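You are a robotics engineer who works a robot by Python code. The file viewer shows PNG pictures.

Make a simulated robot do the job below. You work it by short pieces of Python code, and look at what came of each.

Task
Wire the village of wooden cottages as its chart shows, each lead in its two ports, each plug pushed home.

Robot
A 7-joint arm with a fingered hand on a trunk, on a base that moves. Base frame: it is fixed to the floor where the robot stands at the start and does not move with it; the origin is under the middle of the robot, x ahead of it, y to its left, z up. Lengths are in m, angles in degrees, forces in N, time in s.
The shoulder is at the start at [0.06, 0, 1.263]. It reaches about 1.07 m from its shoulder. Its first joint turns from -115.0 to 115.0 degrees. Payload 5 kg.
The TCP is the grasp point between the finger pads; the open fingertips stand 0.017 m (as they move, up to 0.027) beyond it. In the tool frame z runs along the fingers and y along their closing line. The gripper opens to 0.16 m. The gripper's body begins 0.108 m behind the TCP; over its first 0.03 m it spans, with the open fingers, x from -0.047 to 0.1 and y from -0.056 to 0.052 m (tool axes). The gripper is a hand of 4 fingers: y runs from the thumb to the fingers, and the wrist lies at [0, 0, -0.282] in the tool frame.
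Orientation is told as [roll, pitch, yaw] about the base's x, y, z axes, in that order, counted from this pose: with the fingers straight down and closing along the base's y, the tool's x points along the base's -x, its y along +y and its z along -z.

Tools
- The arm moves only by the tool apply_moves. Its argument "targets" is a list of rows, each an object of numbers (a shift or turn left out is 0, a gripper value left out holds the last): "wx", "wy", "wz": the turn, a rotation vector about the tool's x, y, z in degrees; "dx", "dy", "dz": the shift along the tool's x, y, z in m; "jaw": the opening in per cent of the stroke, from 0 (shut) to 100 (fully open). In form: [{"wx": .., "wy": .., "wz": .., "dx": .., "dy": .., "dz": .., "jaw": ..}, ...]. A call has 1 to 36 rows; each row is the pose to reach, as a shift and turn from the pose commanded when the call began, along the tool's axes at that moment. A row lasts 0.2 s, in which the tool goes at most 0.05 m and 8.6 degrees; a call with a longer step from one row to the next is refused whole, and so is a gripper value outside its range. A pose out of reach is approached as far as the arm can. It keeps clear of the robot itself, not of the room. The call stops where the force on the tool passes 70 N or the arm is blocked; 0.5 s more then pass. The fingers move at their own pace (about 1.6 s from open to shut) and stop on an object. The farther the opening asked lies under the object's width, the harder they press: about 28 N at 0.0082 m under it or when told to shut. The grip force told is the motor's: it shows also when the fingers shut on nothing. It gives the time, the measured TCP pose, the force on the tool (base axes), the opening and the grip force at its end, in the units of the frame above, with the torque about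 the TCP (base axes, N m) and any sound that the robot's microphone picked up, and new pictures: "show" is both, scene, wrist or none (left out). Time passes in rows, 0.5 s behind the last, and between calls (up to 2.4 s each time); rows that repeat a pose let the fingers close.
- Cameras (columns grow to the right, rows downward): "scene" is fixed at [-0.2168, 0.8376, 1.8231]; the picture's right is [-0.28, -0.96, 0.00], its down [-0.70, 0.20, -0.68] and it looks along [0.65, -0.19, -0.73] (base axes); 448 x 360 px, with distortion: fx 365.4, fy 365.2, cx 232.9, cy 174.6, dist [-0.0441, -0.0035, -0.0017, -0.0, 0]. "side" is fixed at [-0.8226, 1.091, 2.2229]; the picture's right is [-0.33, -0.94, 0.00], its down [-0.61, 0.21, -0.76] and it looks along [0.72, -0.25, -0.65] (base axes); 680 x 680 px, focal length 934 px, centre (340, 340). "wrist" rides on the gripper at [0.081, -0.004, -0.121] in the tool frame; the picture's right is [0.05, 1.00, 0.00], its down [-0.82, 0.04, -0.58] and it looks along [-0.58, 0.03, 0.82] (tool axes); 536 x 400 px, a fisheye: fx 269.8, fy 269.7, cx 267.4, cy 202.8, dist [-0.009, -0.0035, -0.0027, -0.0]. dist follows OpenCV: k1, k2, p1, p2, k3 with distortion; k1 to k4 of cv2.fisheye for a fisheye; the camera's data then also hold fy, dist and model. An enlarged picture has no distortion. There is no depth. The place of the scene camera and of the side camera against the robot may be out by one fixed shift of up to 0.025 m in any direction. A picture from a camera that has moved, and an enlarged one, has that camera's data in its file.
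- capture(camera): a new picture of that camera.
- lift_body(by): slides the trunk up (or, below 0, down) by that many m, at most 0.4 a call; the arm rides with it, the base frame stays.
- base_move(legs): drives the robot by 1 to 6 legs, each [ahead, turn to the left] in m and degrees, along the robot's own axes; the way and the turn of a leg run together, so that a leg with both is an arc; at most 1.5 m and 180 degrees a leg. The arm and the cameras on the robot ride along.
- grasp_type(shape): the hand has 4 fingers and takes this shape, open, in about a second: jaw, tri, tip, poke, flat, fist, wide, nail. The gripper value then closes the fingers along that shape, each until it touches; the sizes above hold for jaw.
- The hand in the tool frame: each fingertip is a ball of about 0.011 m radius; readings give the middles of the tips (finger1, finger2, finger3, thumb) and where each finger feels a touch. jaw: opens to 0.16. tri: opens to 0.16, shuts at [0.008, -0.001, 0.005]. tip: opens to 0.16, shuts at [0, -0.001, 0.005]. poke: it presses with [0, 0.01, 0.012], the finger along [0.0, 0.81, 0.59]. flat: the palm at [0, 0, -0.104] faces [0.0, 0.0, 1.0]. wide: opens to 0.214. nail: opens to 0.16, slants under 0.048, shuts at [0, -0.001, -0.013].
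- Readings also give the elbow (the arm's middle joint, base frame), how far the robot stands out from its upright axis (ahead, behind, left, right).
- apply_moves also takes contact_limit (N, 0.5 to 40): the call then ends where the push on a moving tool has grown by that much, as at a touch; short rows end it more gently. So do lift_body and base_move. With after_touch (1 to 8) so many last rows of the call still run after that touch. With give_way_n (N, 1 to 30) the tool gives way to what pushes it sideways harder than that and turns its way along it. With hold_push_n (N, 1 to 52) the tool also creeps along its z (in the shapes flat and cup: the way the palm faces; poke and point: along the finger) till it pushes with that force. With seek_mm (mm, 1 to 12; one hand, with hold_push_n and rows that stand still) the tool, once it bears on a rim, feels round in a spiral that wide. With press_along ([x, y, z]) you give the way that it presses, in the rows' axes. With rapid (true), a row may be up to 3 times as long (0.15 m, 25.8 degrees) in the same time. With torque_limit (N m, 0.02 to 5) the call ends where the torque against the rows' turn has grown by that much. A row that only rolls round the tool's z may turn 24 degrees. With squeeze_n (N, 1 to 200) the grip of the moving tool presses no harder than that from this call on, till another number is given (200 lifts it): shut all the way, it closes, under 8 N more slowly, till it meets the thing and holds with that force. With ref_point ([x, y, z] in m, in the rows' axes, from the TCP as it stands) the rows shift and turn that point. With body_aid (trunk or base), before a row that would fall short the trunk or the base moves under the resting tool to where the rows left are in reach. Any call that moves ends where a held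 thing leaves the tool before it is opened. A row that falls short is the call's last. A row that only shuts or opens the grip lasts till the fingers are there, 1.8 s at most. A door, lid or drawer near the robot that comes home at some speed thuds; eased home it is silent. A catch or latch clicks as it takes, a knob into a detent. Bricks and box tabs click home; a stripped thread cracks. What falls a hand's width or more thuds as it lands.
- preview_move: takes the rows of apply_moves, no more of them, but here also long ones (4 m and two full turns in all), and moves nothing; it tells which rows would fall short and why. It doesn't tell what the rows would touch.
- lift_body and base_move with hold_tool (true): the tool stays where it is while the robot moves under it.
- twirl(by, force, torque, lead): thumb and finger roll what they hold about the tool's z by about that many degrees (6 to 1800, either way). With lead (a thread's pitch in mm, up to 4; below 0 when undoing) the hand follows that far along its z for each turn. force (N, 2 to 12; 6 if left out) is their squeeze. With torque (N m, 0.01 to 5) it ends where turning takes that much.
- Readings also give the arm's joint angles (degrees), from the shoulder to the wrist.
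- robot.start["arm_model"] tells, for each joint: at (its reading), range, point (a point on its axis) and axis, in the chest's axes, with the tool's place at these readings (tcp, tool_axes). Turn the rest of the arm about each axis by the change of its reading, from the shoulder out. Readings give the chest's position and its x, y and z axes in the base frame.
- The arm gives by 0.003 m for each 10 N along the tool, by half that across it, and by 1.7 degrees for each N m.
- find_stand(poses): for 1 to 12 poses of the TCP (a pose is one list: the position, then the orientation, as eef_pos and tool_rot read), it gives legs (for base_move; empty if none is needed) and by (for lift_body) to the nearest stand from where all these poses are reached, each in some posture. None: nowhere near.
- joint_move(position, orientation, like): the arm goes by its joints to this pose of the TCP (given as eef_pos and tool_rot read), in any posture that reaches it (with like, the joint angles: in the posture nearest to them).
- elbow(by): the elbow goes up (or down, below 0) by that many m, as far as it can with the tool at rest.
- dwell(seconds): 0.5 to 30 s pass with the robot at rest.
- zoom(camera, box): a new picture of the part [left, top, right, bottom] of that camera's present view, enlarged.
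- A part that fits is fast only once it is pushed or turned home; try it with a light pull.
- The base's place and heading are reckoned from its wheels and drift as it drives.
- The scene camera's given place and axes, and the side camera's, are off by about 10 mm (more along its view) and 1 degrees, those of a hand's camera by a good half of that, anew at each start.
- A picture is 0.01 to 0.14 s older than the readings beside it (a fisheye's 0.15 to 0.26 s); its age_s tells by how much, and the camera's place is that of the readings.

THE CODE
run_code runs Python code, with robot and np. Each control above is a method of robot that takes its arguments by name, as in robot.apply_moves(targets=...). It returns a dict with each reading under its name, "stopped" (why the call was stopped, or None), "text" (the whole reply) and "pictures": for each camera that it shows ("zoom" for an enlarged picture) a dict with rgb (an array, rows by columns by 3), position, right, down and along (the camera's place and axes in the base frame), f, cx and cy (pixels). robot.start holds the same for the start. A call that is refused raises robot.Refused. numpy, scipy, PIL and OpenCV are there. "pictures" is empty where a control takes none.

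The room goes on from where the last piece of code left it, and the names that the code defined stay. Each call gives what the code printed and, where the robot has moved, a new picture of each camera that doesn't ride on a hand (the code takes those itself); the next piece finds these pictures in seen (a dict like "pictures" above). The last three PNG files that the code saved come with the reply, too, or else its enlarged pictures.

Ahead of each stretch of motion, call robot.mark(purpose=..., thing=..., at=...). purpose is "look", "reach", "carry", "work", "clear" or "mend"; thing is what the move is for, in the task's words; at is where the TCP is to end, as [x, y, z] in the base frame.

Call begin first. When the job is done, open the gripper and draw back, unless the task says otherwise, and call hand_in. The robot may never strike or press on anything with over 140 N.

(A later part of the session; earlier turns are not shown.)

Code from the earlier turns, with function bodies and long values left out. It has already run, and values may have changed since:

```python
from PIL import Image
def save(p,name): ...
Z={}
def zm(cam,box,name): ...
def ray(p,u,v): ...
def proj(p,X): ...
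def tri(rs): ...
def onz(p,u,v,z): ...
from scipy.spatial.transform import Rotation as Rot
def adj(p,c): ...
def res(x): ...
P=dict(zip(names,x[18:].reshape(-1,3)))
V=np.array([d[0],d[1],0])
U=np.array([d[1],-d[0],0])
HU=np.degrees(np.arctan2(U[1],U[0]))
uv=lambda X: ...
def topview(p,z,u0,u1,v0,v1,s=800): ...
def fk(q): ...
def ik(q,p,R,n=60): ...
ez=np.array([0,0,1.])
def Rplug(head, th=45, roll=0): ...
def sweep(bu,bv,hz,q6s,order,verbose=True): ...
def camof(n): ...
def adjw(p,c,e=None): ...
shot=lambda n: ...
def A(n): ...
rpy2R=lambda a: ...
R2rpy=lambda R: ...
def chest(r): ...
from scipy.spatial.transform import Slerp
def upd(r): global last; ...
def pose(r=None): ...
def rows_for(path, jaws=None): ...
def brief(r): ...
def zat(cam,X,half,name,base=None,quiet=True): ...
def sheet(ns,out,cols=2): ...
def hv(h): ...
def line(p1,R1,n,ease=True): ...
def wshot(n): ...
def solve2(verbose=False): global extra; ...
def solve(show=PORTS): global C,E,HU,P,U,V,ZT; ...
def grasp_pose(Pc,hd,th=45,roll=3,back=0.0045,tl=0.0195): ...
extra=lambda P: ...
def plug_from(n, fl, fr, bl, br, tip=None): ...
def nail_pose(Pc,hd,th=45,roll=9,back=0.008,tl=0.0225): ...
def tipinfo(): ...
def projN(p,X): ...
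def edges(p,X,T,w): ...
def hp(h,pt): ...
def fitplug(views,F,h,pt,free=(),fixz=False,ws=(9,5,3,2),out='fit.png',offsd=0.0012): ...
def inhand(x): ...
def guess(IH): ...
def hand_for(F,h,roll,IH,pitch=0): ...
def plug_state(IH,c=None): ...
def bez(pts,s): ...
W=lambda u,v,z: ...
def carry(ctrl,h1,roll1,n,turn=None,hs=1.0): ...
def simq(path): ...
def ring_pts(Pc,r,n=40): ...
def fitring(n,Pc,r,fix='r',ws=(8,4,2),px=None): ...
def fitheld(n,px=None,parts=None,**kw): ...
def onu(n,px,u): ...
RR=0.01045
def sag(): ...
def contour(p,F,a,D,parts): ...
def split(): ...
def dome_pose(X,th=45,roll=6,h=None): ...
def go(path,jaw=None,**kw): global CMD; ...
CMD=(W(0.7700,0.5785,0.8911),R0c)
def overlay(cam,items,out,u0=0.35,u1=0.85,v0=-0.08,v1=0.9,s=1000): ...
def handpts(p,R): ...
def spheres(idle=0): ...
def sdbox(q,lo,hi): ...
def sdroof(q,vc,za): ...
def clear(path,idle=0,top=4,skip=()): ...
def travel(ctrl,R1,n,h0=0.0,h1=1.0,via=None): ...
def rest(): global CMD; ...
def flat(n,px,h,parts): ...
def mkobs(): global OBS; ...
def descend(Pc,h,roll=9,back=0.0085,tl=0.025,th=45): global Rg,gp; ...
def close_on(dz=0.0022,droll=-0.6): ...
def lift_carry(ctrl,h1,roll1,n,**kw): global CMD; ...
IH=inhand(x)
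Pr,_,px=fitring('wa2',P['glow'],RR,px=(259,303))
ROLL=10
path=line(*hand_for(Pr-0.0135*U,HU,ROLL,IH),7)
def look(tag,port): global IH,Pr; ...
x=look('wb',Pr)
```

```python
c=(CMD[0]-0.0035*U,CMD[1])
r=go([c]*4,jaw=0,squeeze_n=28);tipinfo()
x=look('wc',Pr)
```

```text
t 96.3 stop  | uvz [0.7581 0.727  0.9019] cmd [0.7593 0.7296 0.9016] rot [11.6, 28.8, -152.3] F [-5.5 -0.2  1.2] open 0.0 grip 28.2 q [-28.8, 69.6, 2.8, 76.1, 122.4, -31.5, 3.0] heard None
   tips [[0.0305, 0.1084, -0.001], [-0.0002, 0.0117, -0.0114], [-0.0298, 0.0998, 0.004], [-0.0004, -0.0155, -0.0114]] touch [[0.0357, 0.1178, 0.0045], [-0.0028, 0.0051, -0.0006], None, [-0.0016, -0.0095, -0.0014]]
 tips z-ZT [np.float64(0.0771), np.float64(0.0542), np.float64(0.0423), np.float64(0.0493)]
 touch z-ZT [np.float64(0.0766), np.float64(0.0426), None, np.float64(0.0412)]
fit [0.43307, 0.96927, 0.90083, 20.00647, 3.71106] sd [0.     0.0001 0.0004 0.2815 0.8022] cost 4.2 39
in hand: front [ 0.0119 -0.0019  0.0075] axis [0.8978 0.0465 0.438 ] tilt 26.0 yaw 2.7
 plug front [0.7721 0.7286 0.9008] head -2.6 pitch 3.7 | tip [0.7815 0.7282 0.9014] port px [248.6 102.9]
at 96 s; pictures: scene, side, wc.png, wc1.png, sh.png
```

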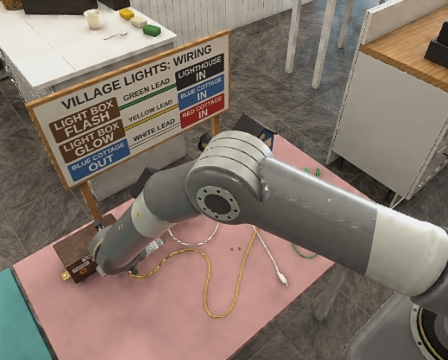

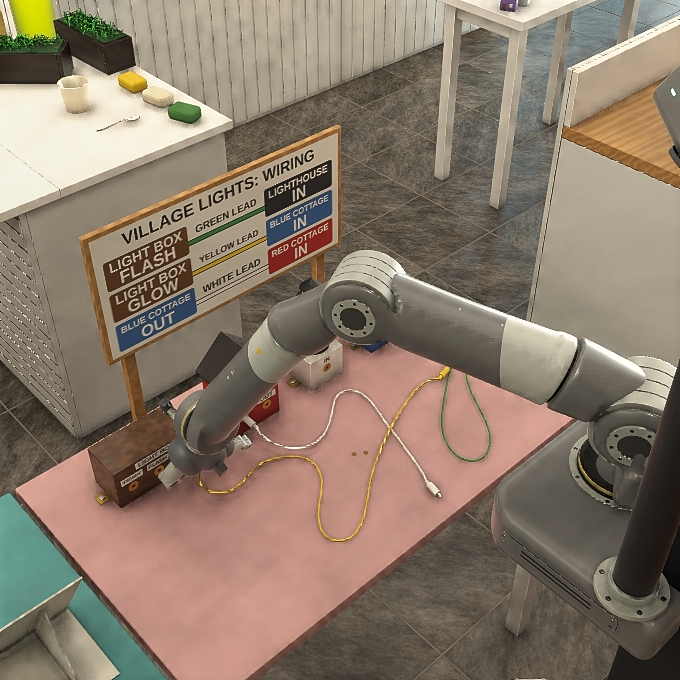

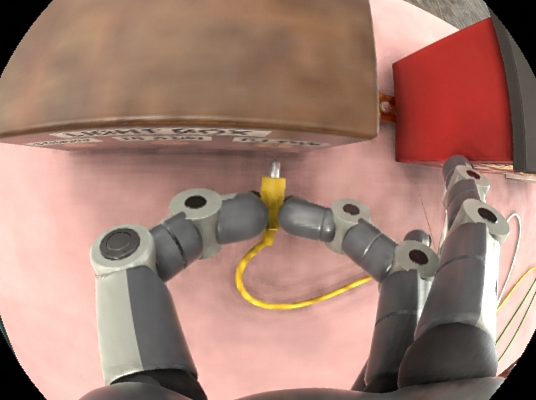

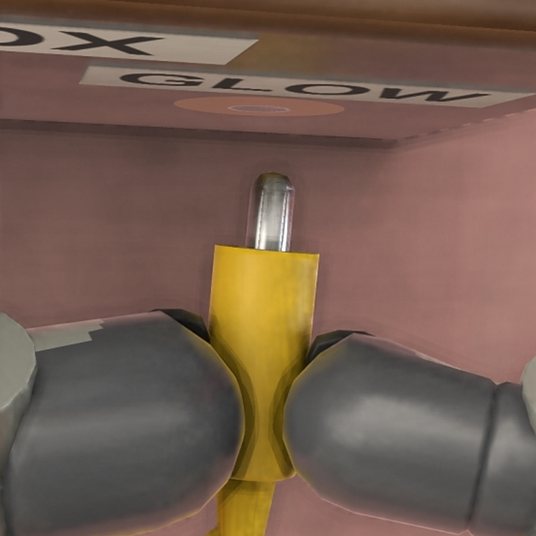

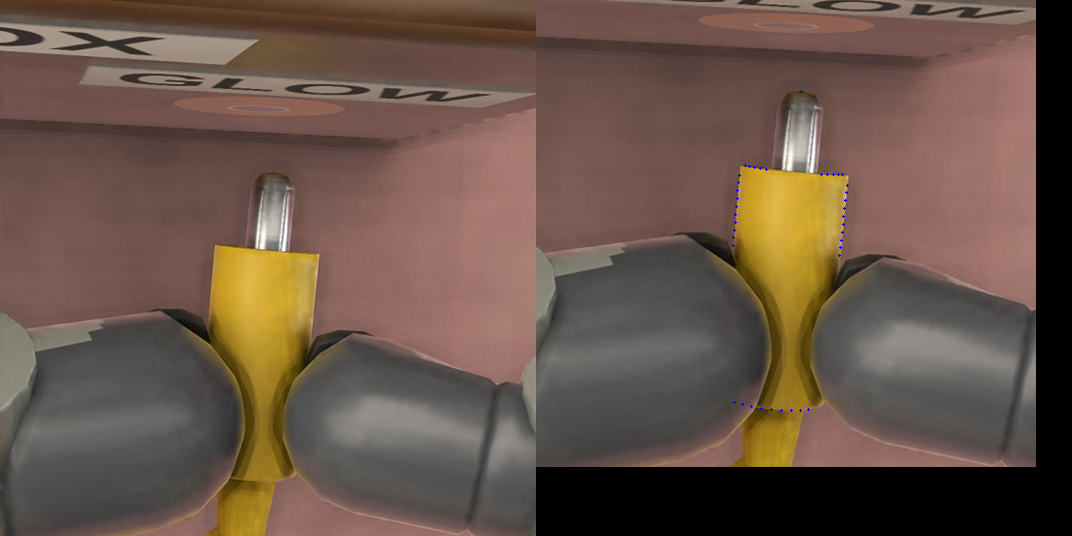

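```python
def ringw(n,pl,pr):
    c=A(n);o,d1=ray(c,*pl);_,d2=ray(c,*pr);dist=2*RR/np.linalg.norm(d1-d2)*np.sqrt(1-((d1+d2)@V/2)**2);X=o+dist*(d1+d2)/np.linalg.norm(d1+d2)
    Xz=onz(c,(pl[0]+pr[0])/2,(pl[1]+pr[1])/2,0.8983);print('ring by size',uv(X),'by height',uv(Xz));return Xz
Pr=ringw('wc1',(174,103),(345,109))
p1,R1=hand_for(Pr-0.013*U,HU+1,ROLL+1,IH)
clear([(p1,R1),hand_for(Pr,HU+1,ROLL+1,IH)],1)
pb=p1-0.0115*U+0.001*V
path=line(pb,R1,3,False)+[(pb,R1)]*2+[(pb+(p1-pb)*s_,R1) for s_ in(0.4,0.8,1)]
r=go(path,contact_limit=None) if False else go(path);tipinfo()
x=look('wd',Pr)
```

```text
ring by size [0.7888 0.7306 0.9027] by height [0.7893 0.7297 0.8983]
  clear: [(('f2', 'box'), np.float64(9.3), 1), (('th', 'box'), np.float64(10.3), 1), (('idleU', 'red'), np.float64(10.9), 0), (('idleU', 'redroof'), np.float64(18.0), 0)]
t 98.3 stop  | uvz [0.7554 0.7302 0.9002] cmd [0.7625 0.7272 0.9003] rot [12.2, 25.2, -151.8] F [-17.3   2.5   0.5] open 0.0 grip 28.6 q [-25.3, 70.8, 8.0, 73.0, 127.4, -37.0, -3.8] heard None
   tips [[0.0292, 0.1065, -0.0008], [-0.0002, 0.0117, -0.0114], [-0.0309, 0.0993, 0.0036], [-0.0004, -0.0155, -0.0114]] touch [[0.0362, 0.1172, 0.0046], [-0.0018, 0.0045, -0.0003], None, [-0.0019, -0.0092, -0.0015]]
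 tips z-ZT [np.float64(0.0743), np.float64(0.053), np.float64(0.0434), np.float64(0.0477)]
 touch z-ZT [np.float64(0.0745), np.float64(0.0411), None, np.float64(0.0395)]
fit [0.42956, 0.96943, 0.89954, 20.50176, 1.50886] sd [0.     0.0001 0.0004 0.3161 0.7369] cost 4.3 39
in hand: front [0.0119 0.     0.0065] axis [0.9076 0.0468 0.4173] tilt 24.7 yaw 2.7
 plug front [0.769  0.7301 0.8995] head -2.1 pitch 1.5 | tip [0.7783 0.7298 0.8998] port px [292.5  76.5]
at 98 s; pictures: scene, side, wd.png, wd1.png, sh.png
```

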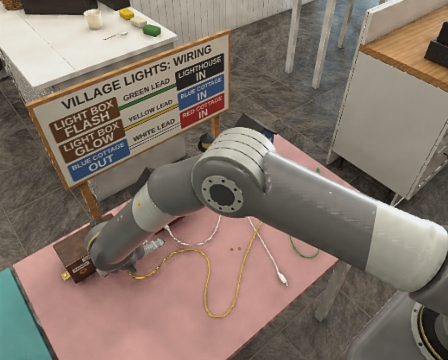

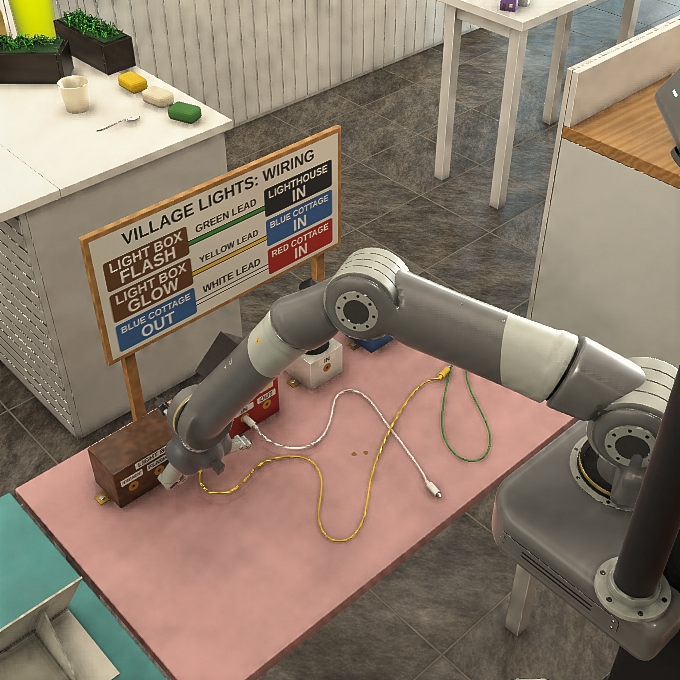

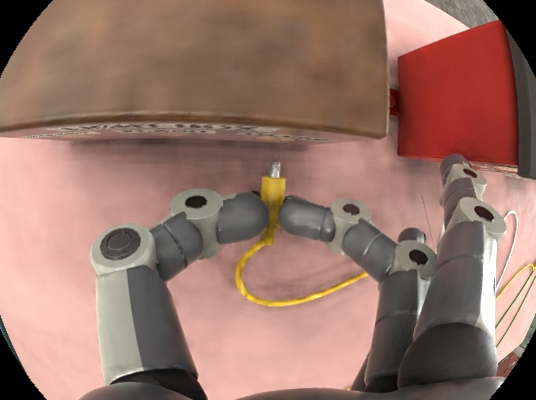

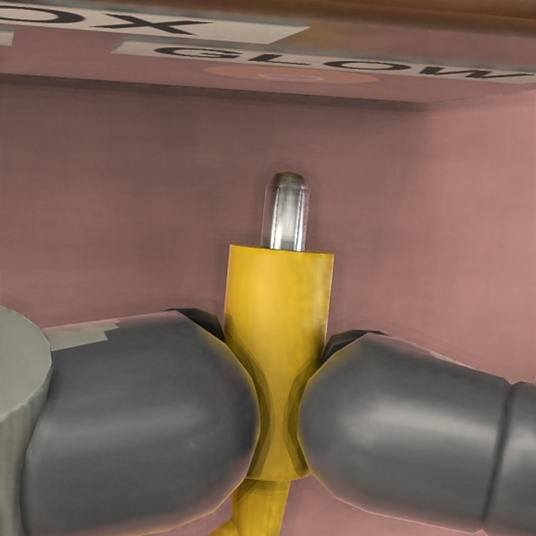

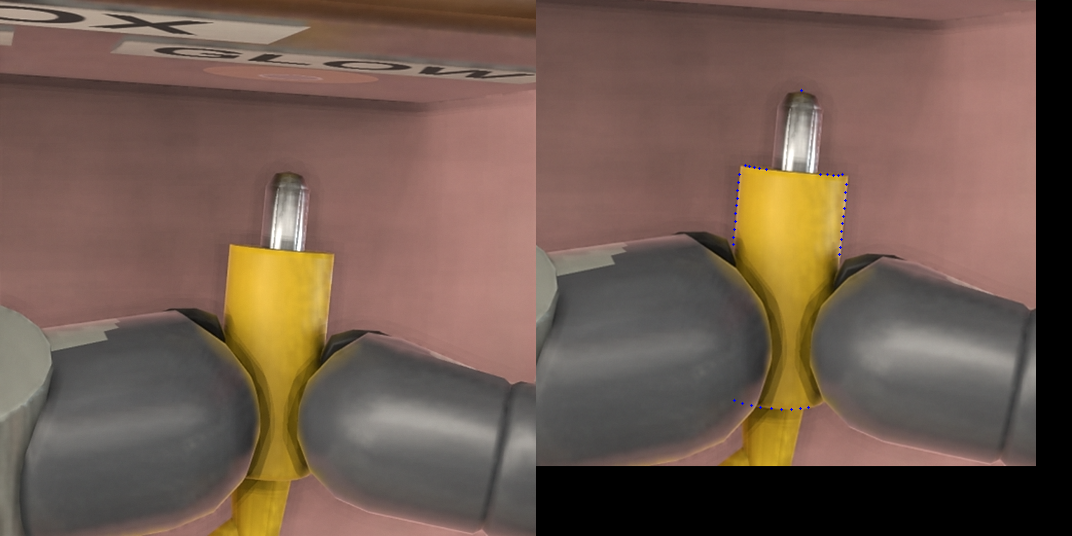

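```python
ROLL=21
IH=(IH[0]+[0,-0.0012,0],IH[1])
p1,R1=hand_for(Pr-0.0135*U,HU,ROLL,IH)
clear([(p1,R1),hand_for(Pr,HU,ROLL,IH)],0.7,top=5)
pb=p1-0.013*U
Rm=Slerp([0,1],Rot.from_matrix(np.array([CMD[1],R1])))
path=[(CMD[0]-0.009*U,CMD[1]),(pb,Rm(0.35).as_matrix()),(pb,Rm(0.7).as_matrix()),(pb,R1)]
r=go(path)
r=go([(pb+(p1-pb)*s_,R1) for s_ in(0.35,0.7,1)],contact_limit=3);tipinfo()
x=look('we',Pr)
```

```text
clear: [(('f2', 'box'), np.float64(8.8), 1), (('th', 'box'), np.float64(9.5), 1), (('idleU', 'red'), np.float64(10.8), 0), (('idleU', 'redroof'), np.float64(13.5), 0), (('idleL', 'red'), np.float64(28.4), 1)]
t 99.6 stop  | uvz [0.7501 0.7279 0.8988] cmd [0.7493 0.7283 0.8998] rot [22.5, 21.4, -145.9] F [ 0.5 -0.4 -0.1] open 0.0004 grip 13.0 q [-27.6, 74.2, 9.5, 66.6, 132.7, -50.8, -7.6] heard None
   tips [[0.0292, 0.0938, 0.0049], [-0.0002, 0.0117, -0.0114], [-0.0297, 0.0952, 0.0042], [0.0003, -0.0163, -0.0113]] touch [None, [-0.0023, 0.0042, -0.0013], None, [-0.0019, -0.0092, -0.0023]]
t 100.5 stop  | uvz [0.7634 0.7279 0.8983] cmd [0.7623 0.7283 0.8998] rot [22.5, 21.3, -146.0] F [-0.3 -0.4 -0.5] open 0.0005 grip 12.3 q [-26.8, 75.7, 10.5, 63.1, 133.7, -52.2, -9.6] heard None
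   tips [[0.0299, 0.0933, 0.0048], [-0.0002, 0.0117, -0.0114], [-0.0298, 0.0937, 0.0054], [0.0003, -0.0163, -0.0113]] touch [None, [-0.0023, 0.0039, -0.0008], None, [-0.0022, -0.0089, -0.0007]]
 tips z-ZT [np.float64(0.0789), np.float64(0.0528), np.float64(0.0568), np.float64(0.0429)]
 touch z-ZT [None, np.float64(0.0401), None, np.float64(0.0355)]
fit [0.43682, 0.97172, 0.89608, 23.13444, -1.45753] sd [0.     0.0002 0.0004 0.3737 0.7873] cost 3.6 39
in hand: front [ 0.0114 -0.0016  0.0068] axis [0.9055 0.0286 0.4235] tilt 25.1 yaw 1.6
 plug front [0.7765 0.7294 0.8961] head 0.5 pitch -1.5 | tip [0.7859 0.7295 0.8958] port px [281.6 141.1]
at 101 s; pictures: scene, side, we.png, we1.png, sh.png
```

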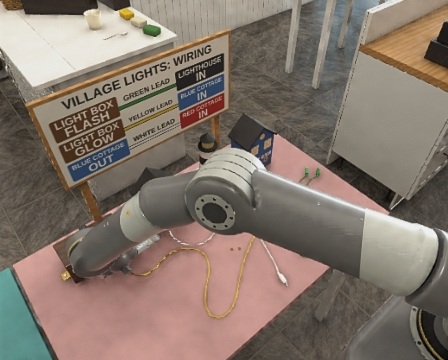

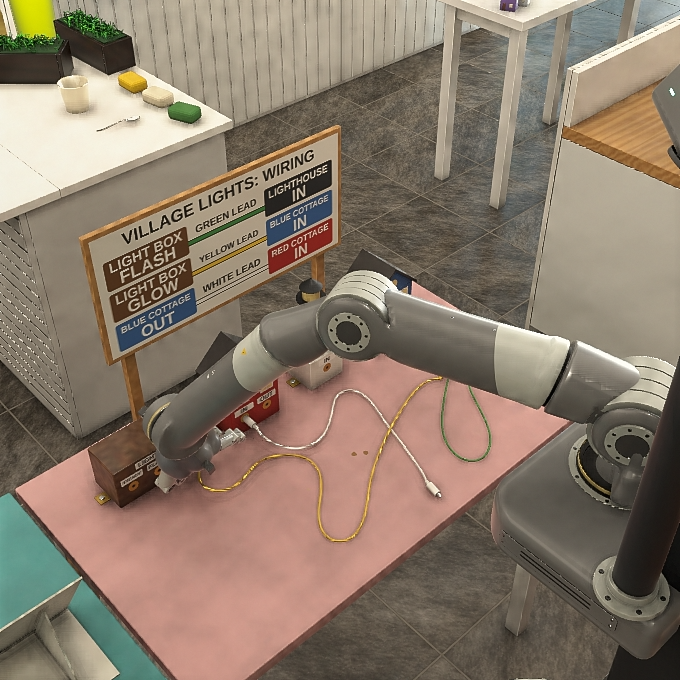

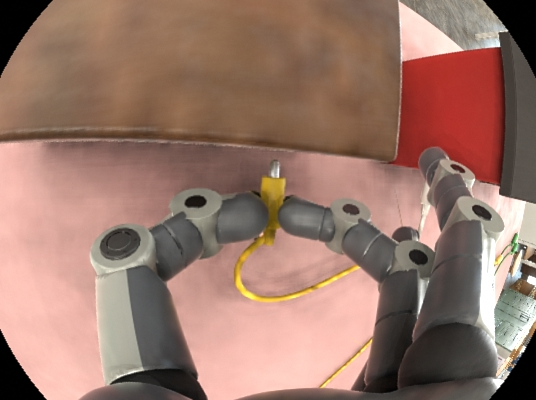

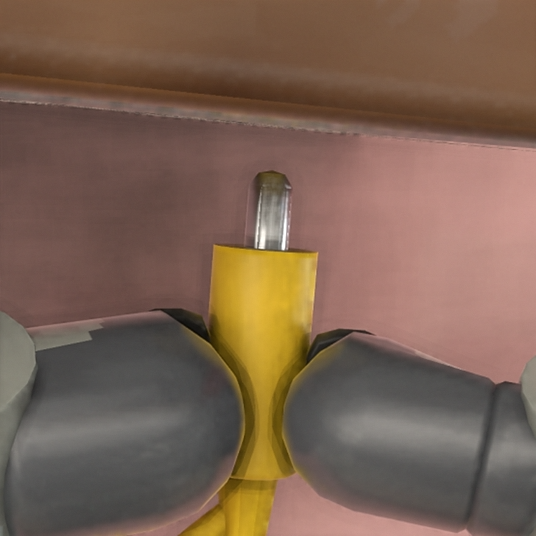

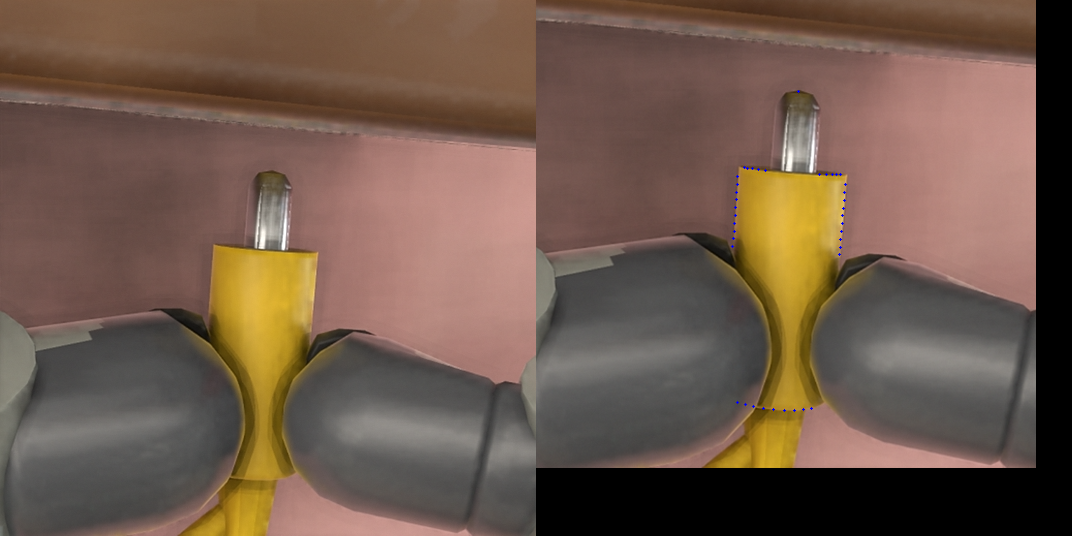

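```python
def crop(n,c,h=20,k=12):
    im=Image.fromarray(np.asarray(Z[n]['rgb']).astype('uint8')).crop((c[0]-h,c[1]-h,c[0]+h,c[1]+h)).resize((2*h*k,2*h*k),Image.BICUBIC);Z['_c'+n]={'rgb':np.array(im)};return '_c'+n
sheet([crop('wc',(378,135)),crop('wd',(386,132)),crop('we',(395,158))],'sh.png',3)
cn=W(0.7905,0.699,0.954)
for n in('wc','wd','we'):print(proj(A(n),cn))
```

```text
[377.8648 136.2847]
[386.0245 136.6012]
[397.2479 165.836 ]
at 101 s; pictures: sh.png
```

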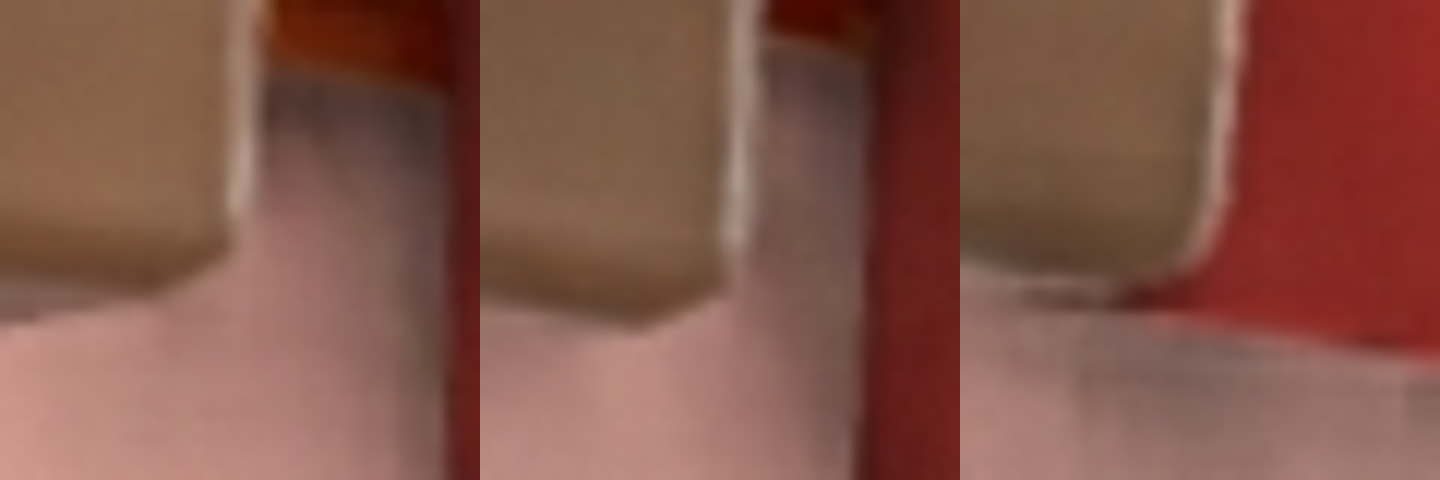

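```python
Pr=W(0.7912,0.7301,0.8983);rest()
robot.mark(purpose='work',thing='yellow lead plug: push home in light box GLOW',at=list(map(float,hand_for(Pr,HU,ROLL,IH)[0])))
def push(gaps,lim=14,h=0):
    r=go([hand_for(Pr-g*U,HU+h,ROLL,IH) for g in gaps],contact_limit=lim);tipinfo();split()
    print('gap by hand',round((Pr-guess(IH)[0])@U,4));return r
r=push([0.0135,0.011,0.008,0.005,0.002,-0.001,-0.004,-0.007])
wshot('wf');zat('wrist',Pr-0.02*U,58,'wf1','wf');zat('side',P['glow']-0.02*U,35,'hand');sheet(['wf','wf1'],'sh.png')
```

```text
t 102.7 stop stopped in row 8: the force on the tool changed by as much a | uvz [0.7762 0.7284 0.9013] cmd [0.785  0.7287 0.9002] rot [22.8, 22.3, -146.4] F [-3.   0.5  1. ] open 0.0001 grip 28.1 q [-26.7, 77.2, 10.7, 59.8, 134.1, -53.6, -10.0] heard snap
   tips [[0.0305, 0.0942, 0.0047], [-0.0002, 0.0117, -0.0114], [-0.0298, 0.0945, 0.0037], [0.0003, -0.0163, -0.0113]] touch [None, [-0.0018, 0.0038, -0.001], None, [-0.0025, -0.0093, 0.0007]]
 tips z-ZT [np.float64(0.0832), np.float64(0.0557), np.float64(0.0613), np.float64(0.0458)]
 touch z-ZT [None, np.float64(0.0434), None, np.float64(0.037)]
 F [-3.04  0.51  1.  ] T [-0.002 -0.032  0.03 ] idle Fu~ 0.4
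gap by hand 0.0019
at 103 s; pictures: scene, side, wf1.png, hand.png, sh.png
```

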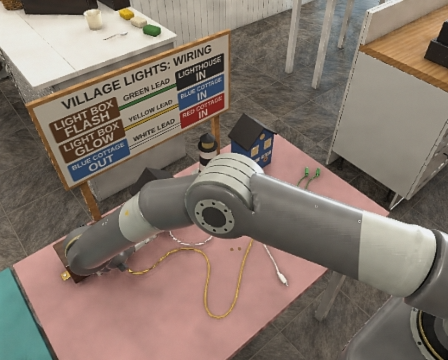

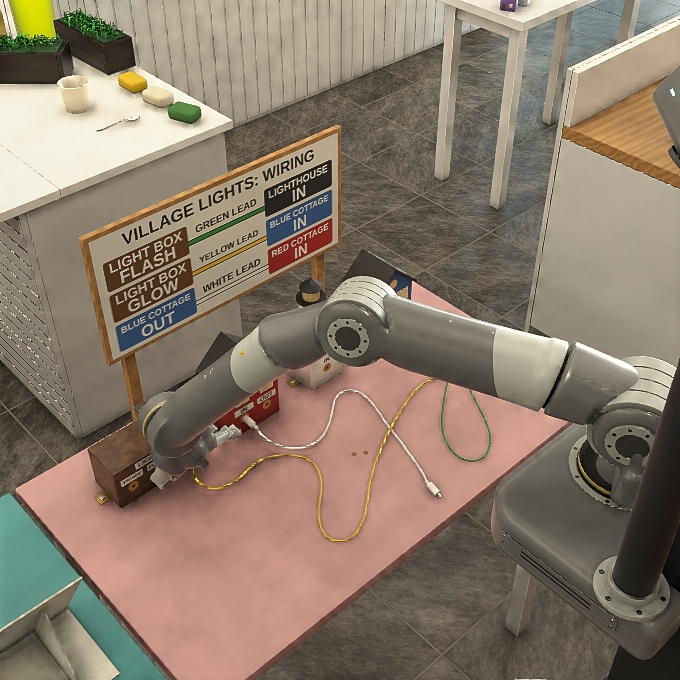

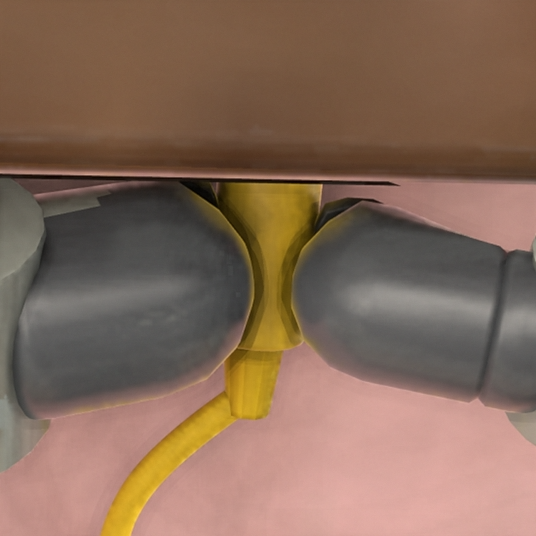

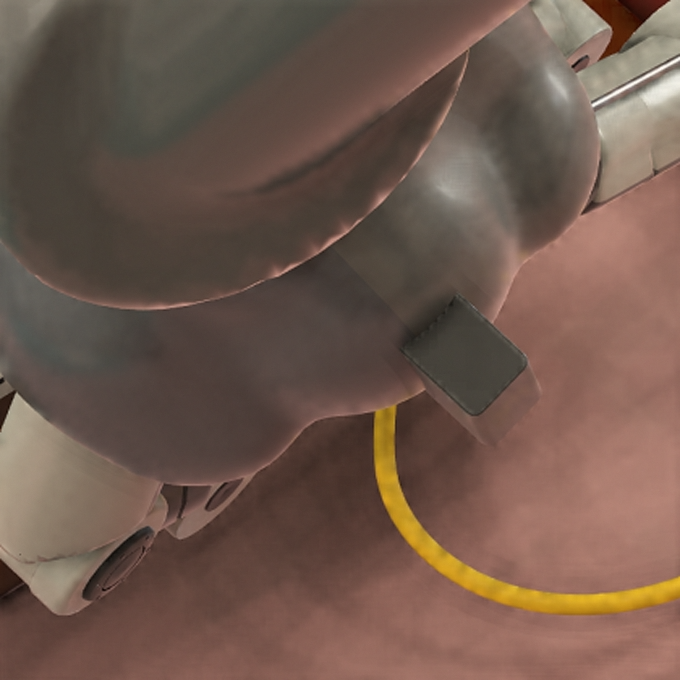

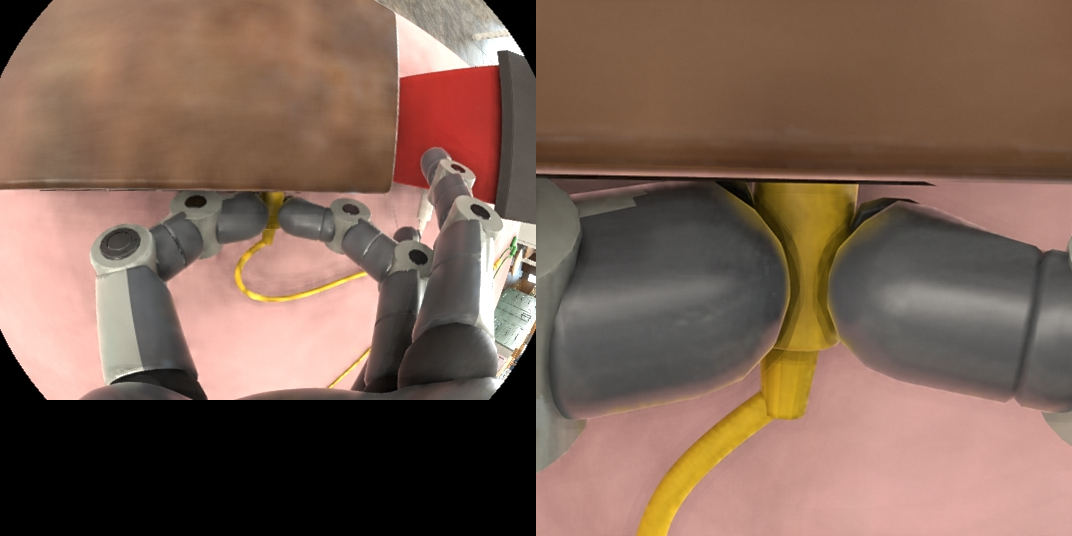

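```python
def pull(d=0.0035):
    p0,R0c=CMD
    r=go([(p0-x*U,R0c) for x in(d/2,d,d,d)]);return uv(np.array(r.get('mean force') or r['wrist_force']))[0]
f=pull();print('pull',f)
wshot('wg');zat('wrist',Pr-0.02*U,58,'wg1','wg')
gp,Rg=nail_pose(P['y2'],-52,back=0.011,tl=0.025)
rel=[(CMD[0]+0.0015*U,CMD[1])]*2
path=travel([CMD[0]-0.07*U+0.03*ez,W(0.62,0.68,1.0),W(0.62,0.25,0.97),gp+0.03*ez],Rg,23,0.12,0.9)
clear(path,top=5);simq(path);print(max(np.linalg.norm(path[i+1][0]-path[i][0]) for i in range(len(path)-1)),[uv(p).round(3) for p,_ in path[:4]])
print(robot.preview_move(targets=rows_for(path))['text'][:100])
```

```text
t 104.0 stop  | uvz [0.7761 0.7281 0.9018] cmd [0.7727 0.7287 0.9002] rot [22.8, 22.4, -146.3] F [ 4.4  1.7 -0.1] open 0.0 grip 28.0 q [-26.7, 77.0, 10.6, 60.3, 133.8, -53.4, -9.7] heard None
   tips [[0.0303, 0.0939, 0.0051], [-0.0002, 0.0117, -0.0114], [-0.0302, 0.094, 0.0049], [0.0003, -0.0163, -0.0113]] touch [None, [-0.0019, 0.0028, -0.0012], None, [-0.0021, -0.0093, 0.0005]]
pull 4.371298070376401
  clear: [(('idleU', 'redroof'), np.float64(-9.2), 1), (('idleU', 'red'), np.float64(-4.4), 0), (('f2', 'box'), np.float64(19.0), 0), (('th', 'box'), np.float64(19.4), 0), (('th', 'table'), np.float64(30.3), 0)]
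end q [-11.  72. -25.  92. 128. -30.  48.] min [-35.  58. -25.  64. 128. -52.  -7.] max [-11.  75.  10. 105. 134. -30.  49.] maxstep [3. 2. 3. 4. 1. 3. 5.]
0.047139578993552256 [array([0.766, 0.729, 0.903]), array([0.757, 0.728, 0.907]), array([0.748, 0.726, 0.912]), array([0.737, 0.722, 0.918])]
every row is in reach
fingertips at the last pose, as now bent (base frame): [[0.465, 0.326, 0.934],
at 104 s; pictures: scene, side, wg.png, wg1.png
```

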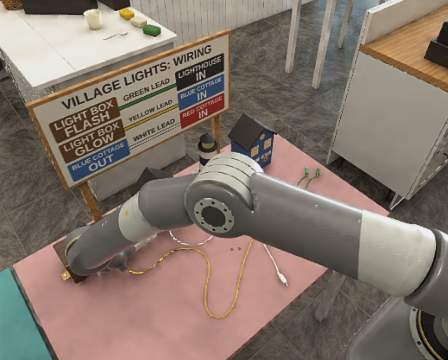

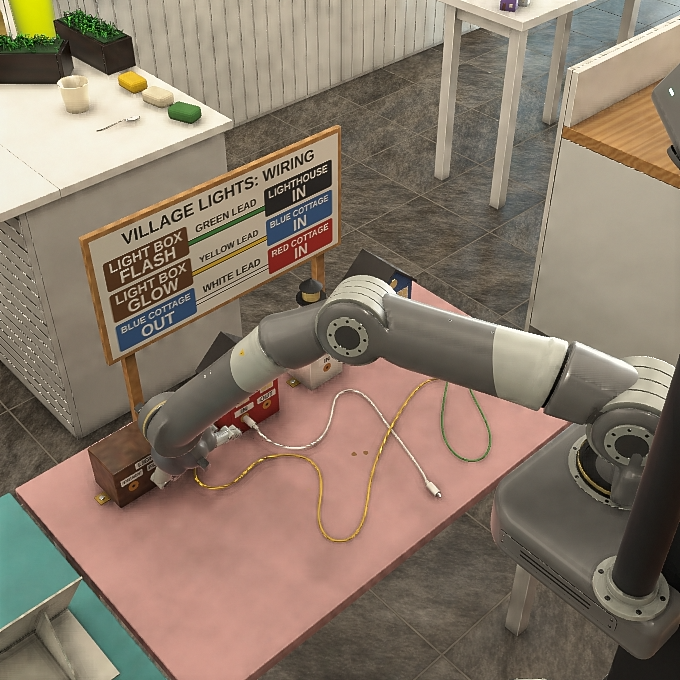

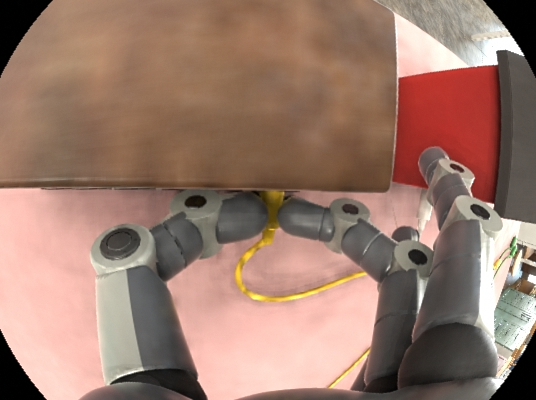

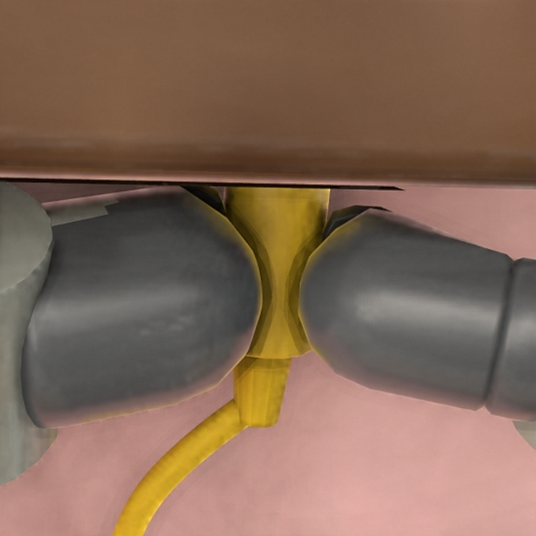

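```python
c0=CMD
rel=[(c0[0]+0.002*U,c0[1]),(c0[0]+0.002*U,c0[1]),(c0[0]-0.004*U+0.003*V+0.002*ez,c0[1]),(c0[0]-0.016*U+0.005*V+0.006*ez,c0[1]),(c0[0]-0.032*U+0.005*V+0.014*ez,c0[1])]
CMD=rel[-1]
path=travel([CMD[0]-0.05*U+0.04*ez,W(0.62,0.62,1.0),W(0.62,0.25,0.97),gp+0.03*ez],Rg,21,0.03,0.9);CMD=c0
clear(rel[2:]+path,top=4);print(max(np.linalg.norm(path[i+1][0]-path[i][0]) for i in range(len(path)-1)))
robot.mark(purpose='clear',thing='yellow lead plug in GLOW',at=list(map(float,rel[-1][0])))
r=go(rel,jaw=14)
robot.mark(purpose='reach',thing='second plug of the yellow lead',at=list(map(float,gp)))
r=go(path,jaw=14)
wshot('wh');zat('wrist',P['y2'],75,'wh1','wh');zat('side',P['glow']-0.01*U,30,'hand')
sheet(['wh','wh1'],'sh.png')
```

```text
clear: [(('idleU', 'redroof'), np.float64(-7.4), 1), (('idleU', 'red'), np.float64(-1.3), 0), (('f2', 'box'), np.float64(16.1), 0), (('th', 'box'), np.float64(16.5), 0)]
0.04949392259287702
t 105.5 stop  | uvz [0.7408 0.7328 0.9149] cmd [0.7407 0.7337 0.9142] rot [22.8, 22.4, -146.3] F [-0.2 -0.   0.9] open 0.023 grip 0.0 q [-28.6, 71.6, 9.3, 69.8, 131.7, -51.2, -4.3] heard None
   tips [[0.0301, 0.1232, -0.0139], [0.0, 0.0222, -0.0118], [-0.0294, 0.1232, -0.0139], [-0.0007, -0.0255, -0.0126]] touch None
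t 110.2 stop  | uvz [0.6352 0.1705 0.9008] cmd [0.6368 0.1703 0.8992] rot [13.0, 43.9, 137.1] F [-0.3 -0.5 -0.6] open 0.023 grip 0.1 q [-9.9, 71.9, -23.5, 92.2, 128.0, -31.3, 47.7] heard None
   tips [[0.0298, 0.1246, -0.0156], [0.0, 0.0222, -0.0118], [-0.0298, 0.1249, -0.0147], [-0.0007, -0.0255, -0.0126]] touch None
at 110 s; pictures: scene, side, wh1.png, hand.png, sh.png
```

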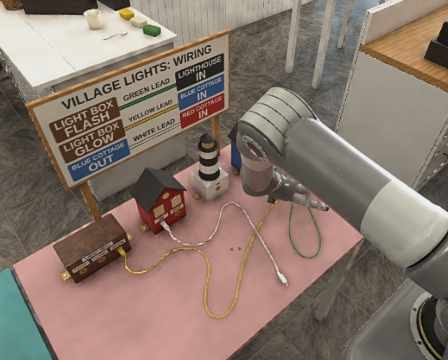

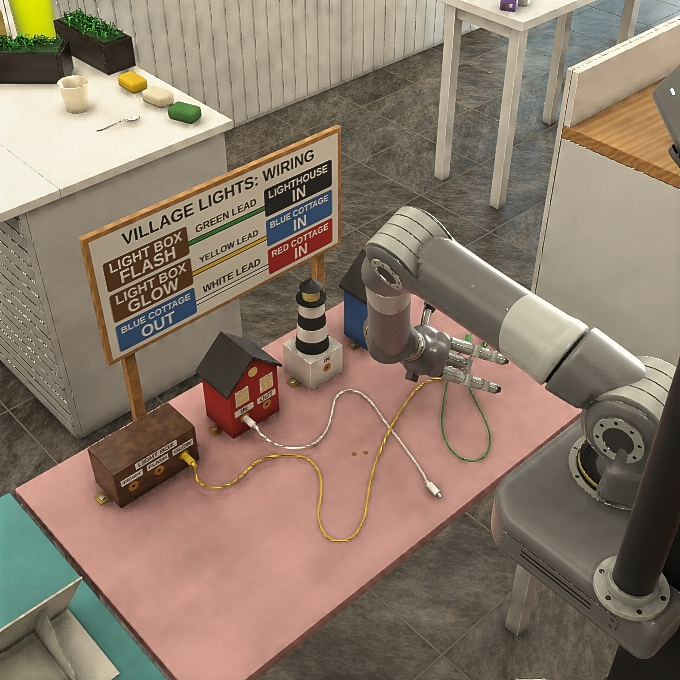

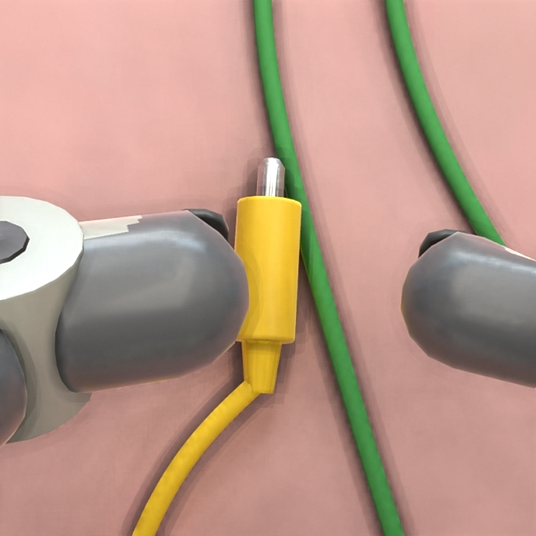

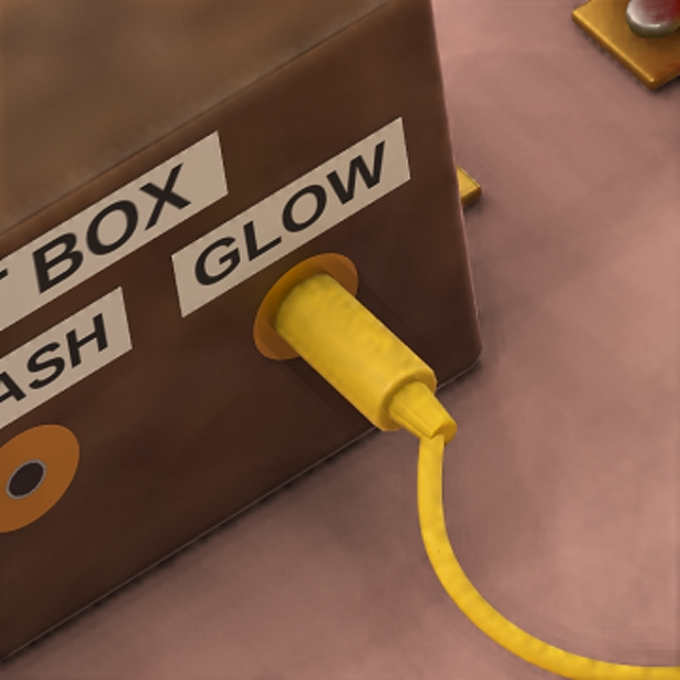

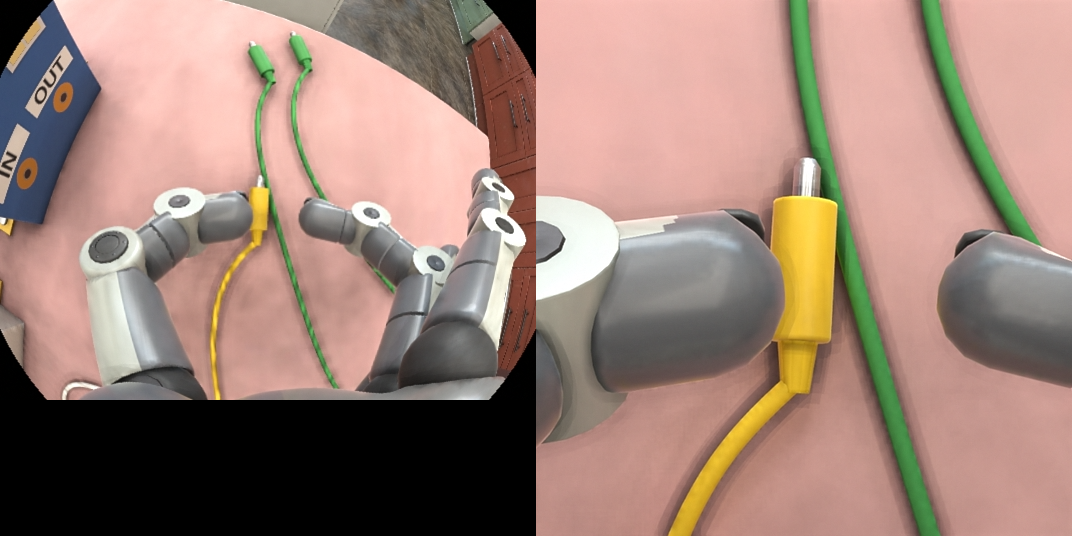

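```python
Y2,hy=flat('wh1',(269,200),-52,{'segs':[(0.001,0.008,(1,-1)),(0.020,0.027,(1,-1))],'front':1,'rear':1});print(uv(Y2),hy)
r=descend(Y2,hy,back=0.0115,tl=0.0255)
wshot('wi');zat('wrist',Y2,75,'wi1','wi');sheet(['wi','wi1'],'sh.png')
```

```text
fit [0.53251, 0.39116, 0.86582, -52.77885, -0.01879] sd [0.     0.0001 0.0001 0.1376 0.105 ] cost 7.6 53
[0.6383 0.1704 0.8658] -52.77885092503626
t 112.5 stop stopped in row 7: the force on the tool changed by as much a | uvz [0.6382 0.1698 0.8685] cmd [0.6379 0.1722 0.8612] rot [12.9, 43.9, 136.1] F [-0.6  0.4  1.2] open 0.023 grip 0.0 q [-9.7, 76.9, -23.3, 87.7, 130.5, -31.7, 48.0] heard None
   tips [[0.0298, 0.1246, -0.0156], [0.0, 0.0222, -0.0118], [-0.0298, 0.1249, -0.0147], [-0.0003, -0.0236, -0.0135]] touch [None, None, None, [-0.0078, -0.0266, -0.0023]]
 tips z-ZT [np.float64(0.0608), np.float64(0.0209), np.float64(0.0188), np.float64(0.0146)]
 touch z-ZT [None, None, None, np.float64(0.001)]
over planned -0.0007
at 113 s; pictures: scene, side, wi.png, wi1.png, sh.png
```

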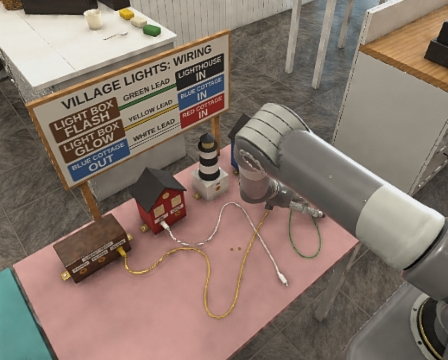

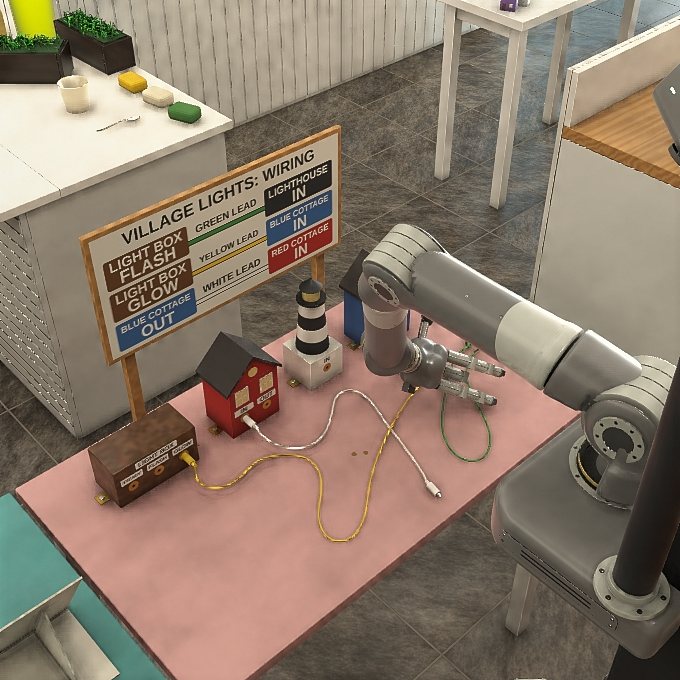

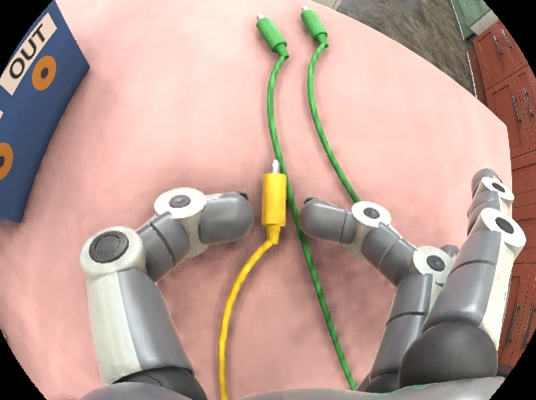

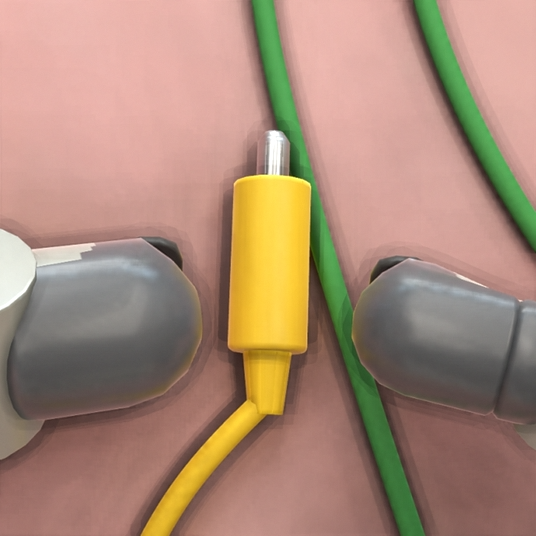

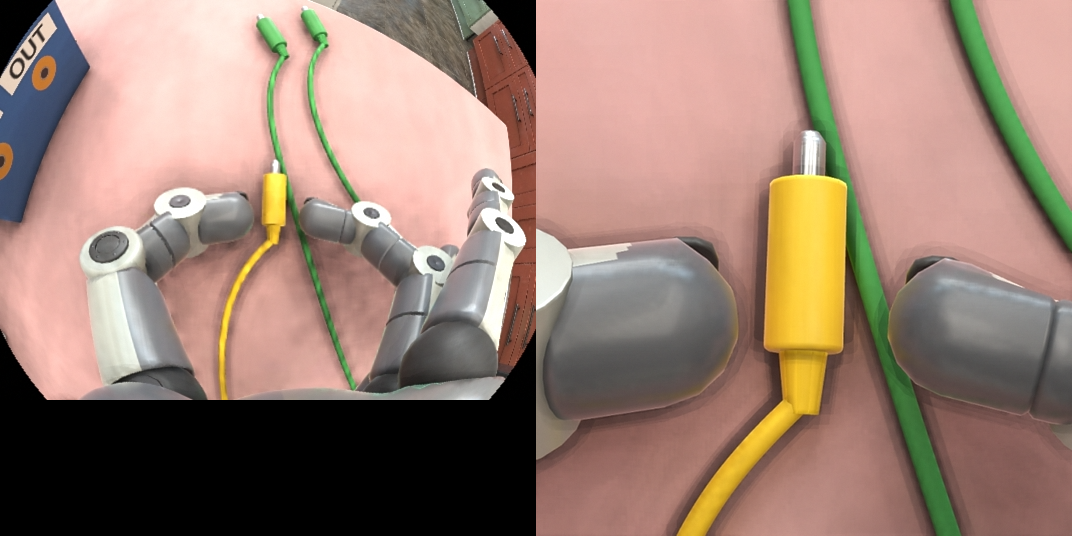

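```python
t_=np.radians(36.5);IH=(np.array([0.0100,-0.0015,0.0115]),np.array([np.cos(t_),0,np.sin(t_)]))
tgt=P['bluein']-0.0165*U;tgt[2]=0.8983
def lift_carry(ctrl,h1,roll1,n,lifts=(0.006,0.015,0.027),**kw):
    global CMD
    c0=CMD;lift=[(c0[0]+h*ez,c0[1]) for h in lifts]
    CMD=lift[-1];path=lift+carry(ctrl,h1,roll1,n,**kw);CMD=c0
    return path
mk=lambda:lift_carry([W(0.655,0.165,0.925),W(0.72,0.2,0.915),tgt],HU,-1,14,hs=0.95)
path=mk();clear(path[3:],0.45,top=5);simq(path)
print('max turn',max(np.degrees(Rot.from_matrix(path[i][1].T@path[i+1][1]).magnitude()) for i in range(len(path)-1)))
clear([hand_for(tgt+0.0165*U,HU,-1,IH)],1,top=5)
ok=close_on(0.0022,-0.9)
if ok:
    path=mk()
    robot.mark(purpose='carry',thing='yellow lead plug to blue cottage IN',at=list(map(float,path[-1][0])))
    r=go(path);tipinfo()
    wshot('wj');zat('wrist',guess(IH)[0]-0.004*U,58,'wj1','wj');sheet(['wj','wj1'],'sh.png');print(proj(A('wj1'),P['bluein']),proj(A('wj1'),guess(IH)[0]))
```

```text
clear: [(('idleL', 'table'), np.float64(15.6), 13), (('idleU', 'blue'), np.float64(16.5), 13), (('cam', 'blueroof'), np.float64(16.8), 13), (('th', 'blue'), np.float64(27.0), 13), (('f2', 'blue'), np.float64(27.5), 13)]
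end q [-21. 109. -78.  88. 122.  83. -15.] min [-39.  73. -78.  88. 108. -31. -16.] max [-10. 109. -24. 106. 130.  84.  57.] maxstep [12. 13. 16.  4. 10. 24. 13.]
max turn 7.10753585630846
  clear: [(('idleU', 'blue'), np.float64(-2.0), 0), (('cam', 'blueroof'), np.float64(4.1), 0), (('idleL', 'table'), np.float64(7.9), 0), (('th', 'blue'), np.float64(10.5), 0), (('f2', 'blue'), np.float64(11.0), 0)]
t 114.2 stop  | uvz [0.6373 0.172  0.8667] cmd [0.6378 0.1722 0.8659] rot [12.0, 44.3, 135.5] F [0.  0.4 2.3] open 0.0047 grip 4.4 q [-10.3, 77.1, -24.0, 88.1, 129.9, -30.6, 49.1] heard None
   tips [[0.0298, 0.1153, -0.0085], [-0.0003, 0.0124, -0.0105], [-0.0301, 0.1172, -0.0084], [-0.0006, -0.0175, -0.0143]] touch [None, [-0.0024, 0.0033, -0.004], [-0.0377, 0.1154, -0.0015], [-0.0037, -0.0097, -0.0036]]
 tips z-ZT [np.float64(0.0512), np.float64(0.0163), np.float64(0.0096), np.float64(0.0143)]
 touch z-ZT [None, np.float64(0.0089), np.float64(-0.0008), np.float64(0.0058)]
t 118.1 stop  | uvz [0.7601 0.2015 0.9008] cmd [0.7599 0.2022 0.9016] rot [-1.4, 35.9, -158.4] F [-0.1  0.  -0.1] open 0.0042 grip 3.0 q [-20.3, 105.6, -76.0, 87.8, 119.4, 81.3, -16.2] heard None
   tips [[0.0297, 0.1065, -0.0024], [-0.0003, 0.0111, -0.0117], [-0.0298, 0.1069, -0.0019], [-0.0006, -0.0175, -0.0143]] touch [None, [-0.0032, 0.004, -0.0026], None, [-0.0029, -0.0078, -0.0023]]
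 tips z-ZT [np.float64(0.0586), np.float64(0.0505), np.float64(0.0233), np.float64(0.053)]
 touch z-ZT [None, np.float64(0.0415), None, np.float64(0.0417)]
[264.673  113.7501] [265.5894 242.2768]
at 118 s; pictures: scene, side, wj.png, wj1.png, sh.png
```

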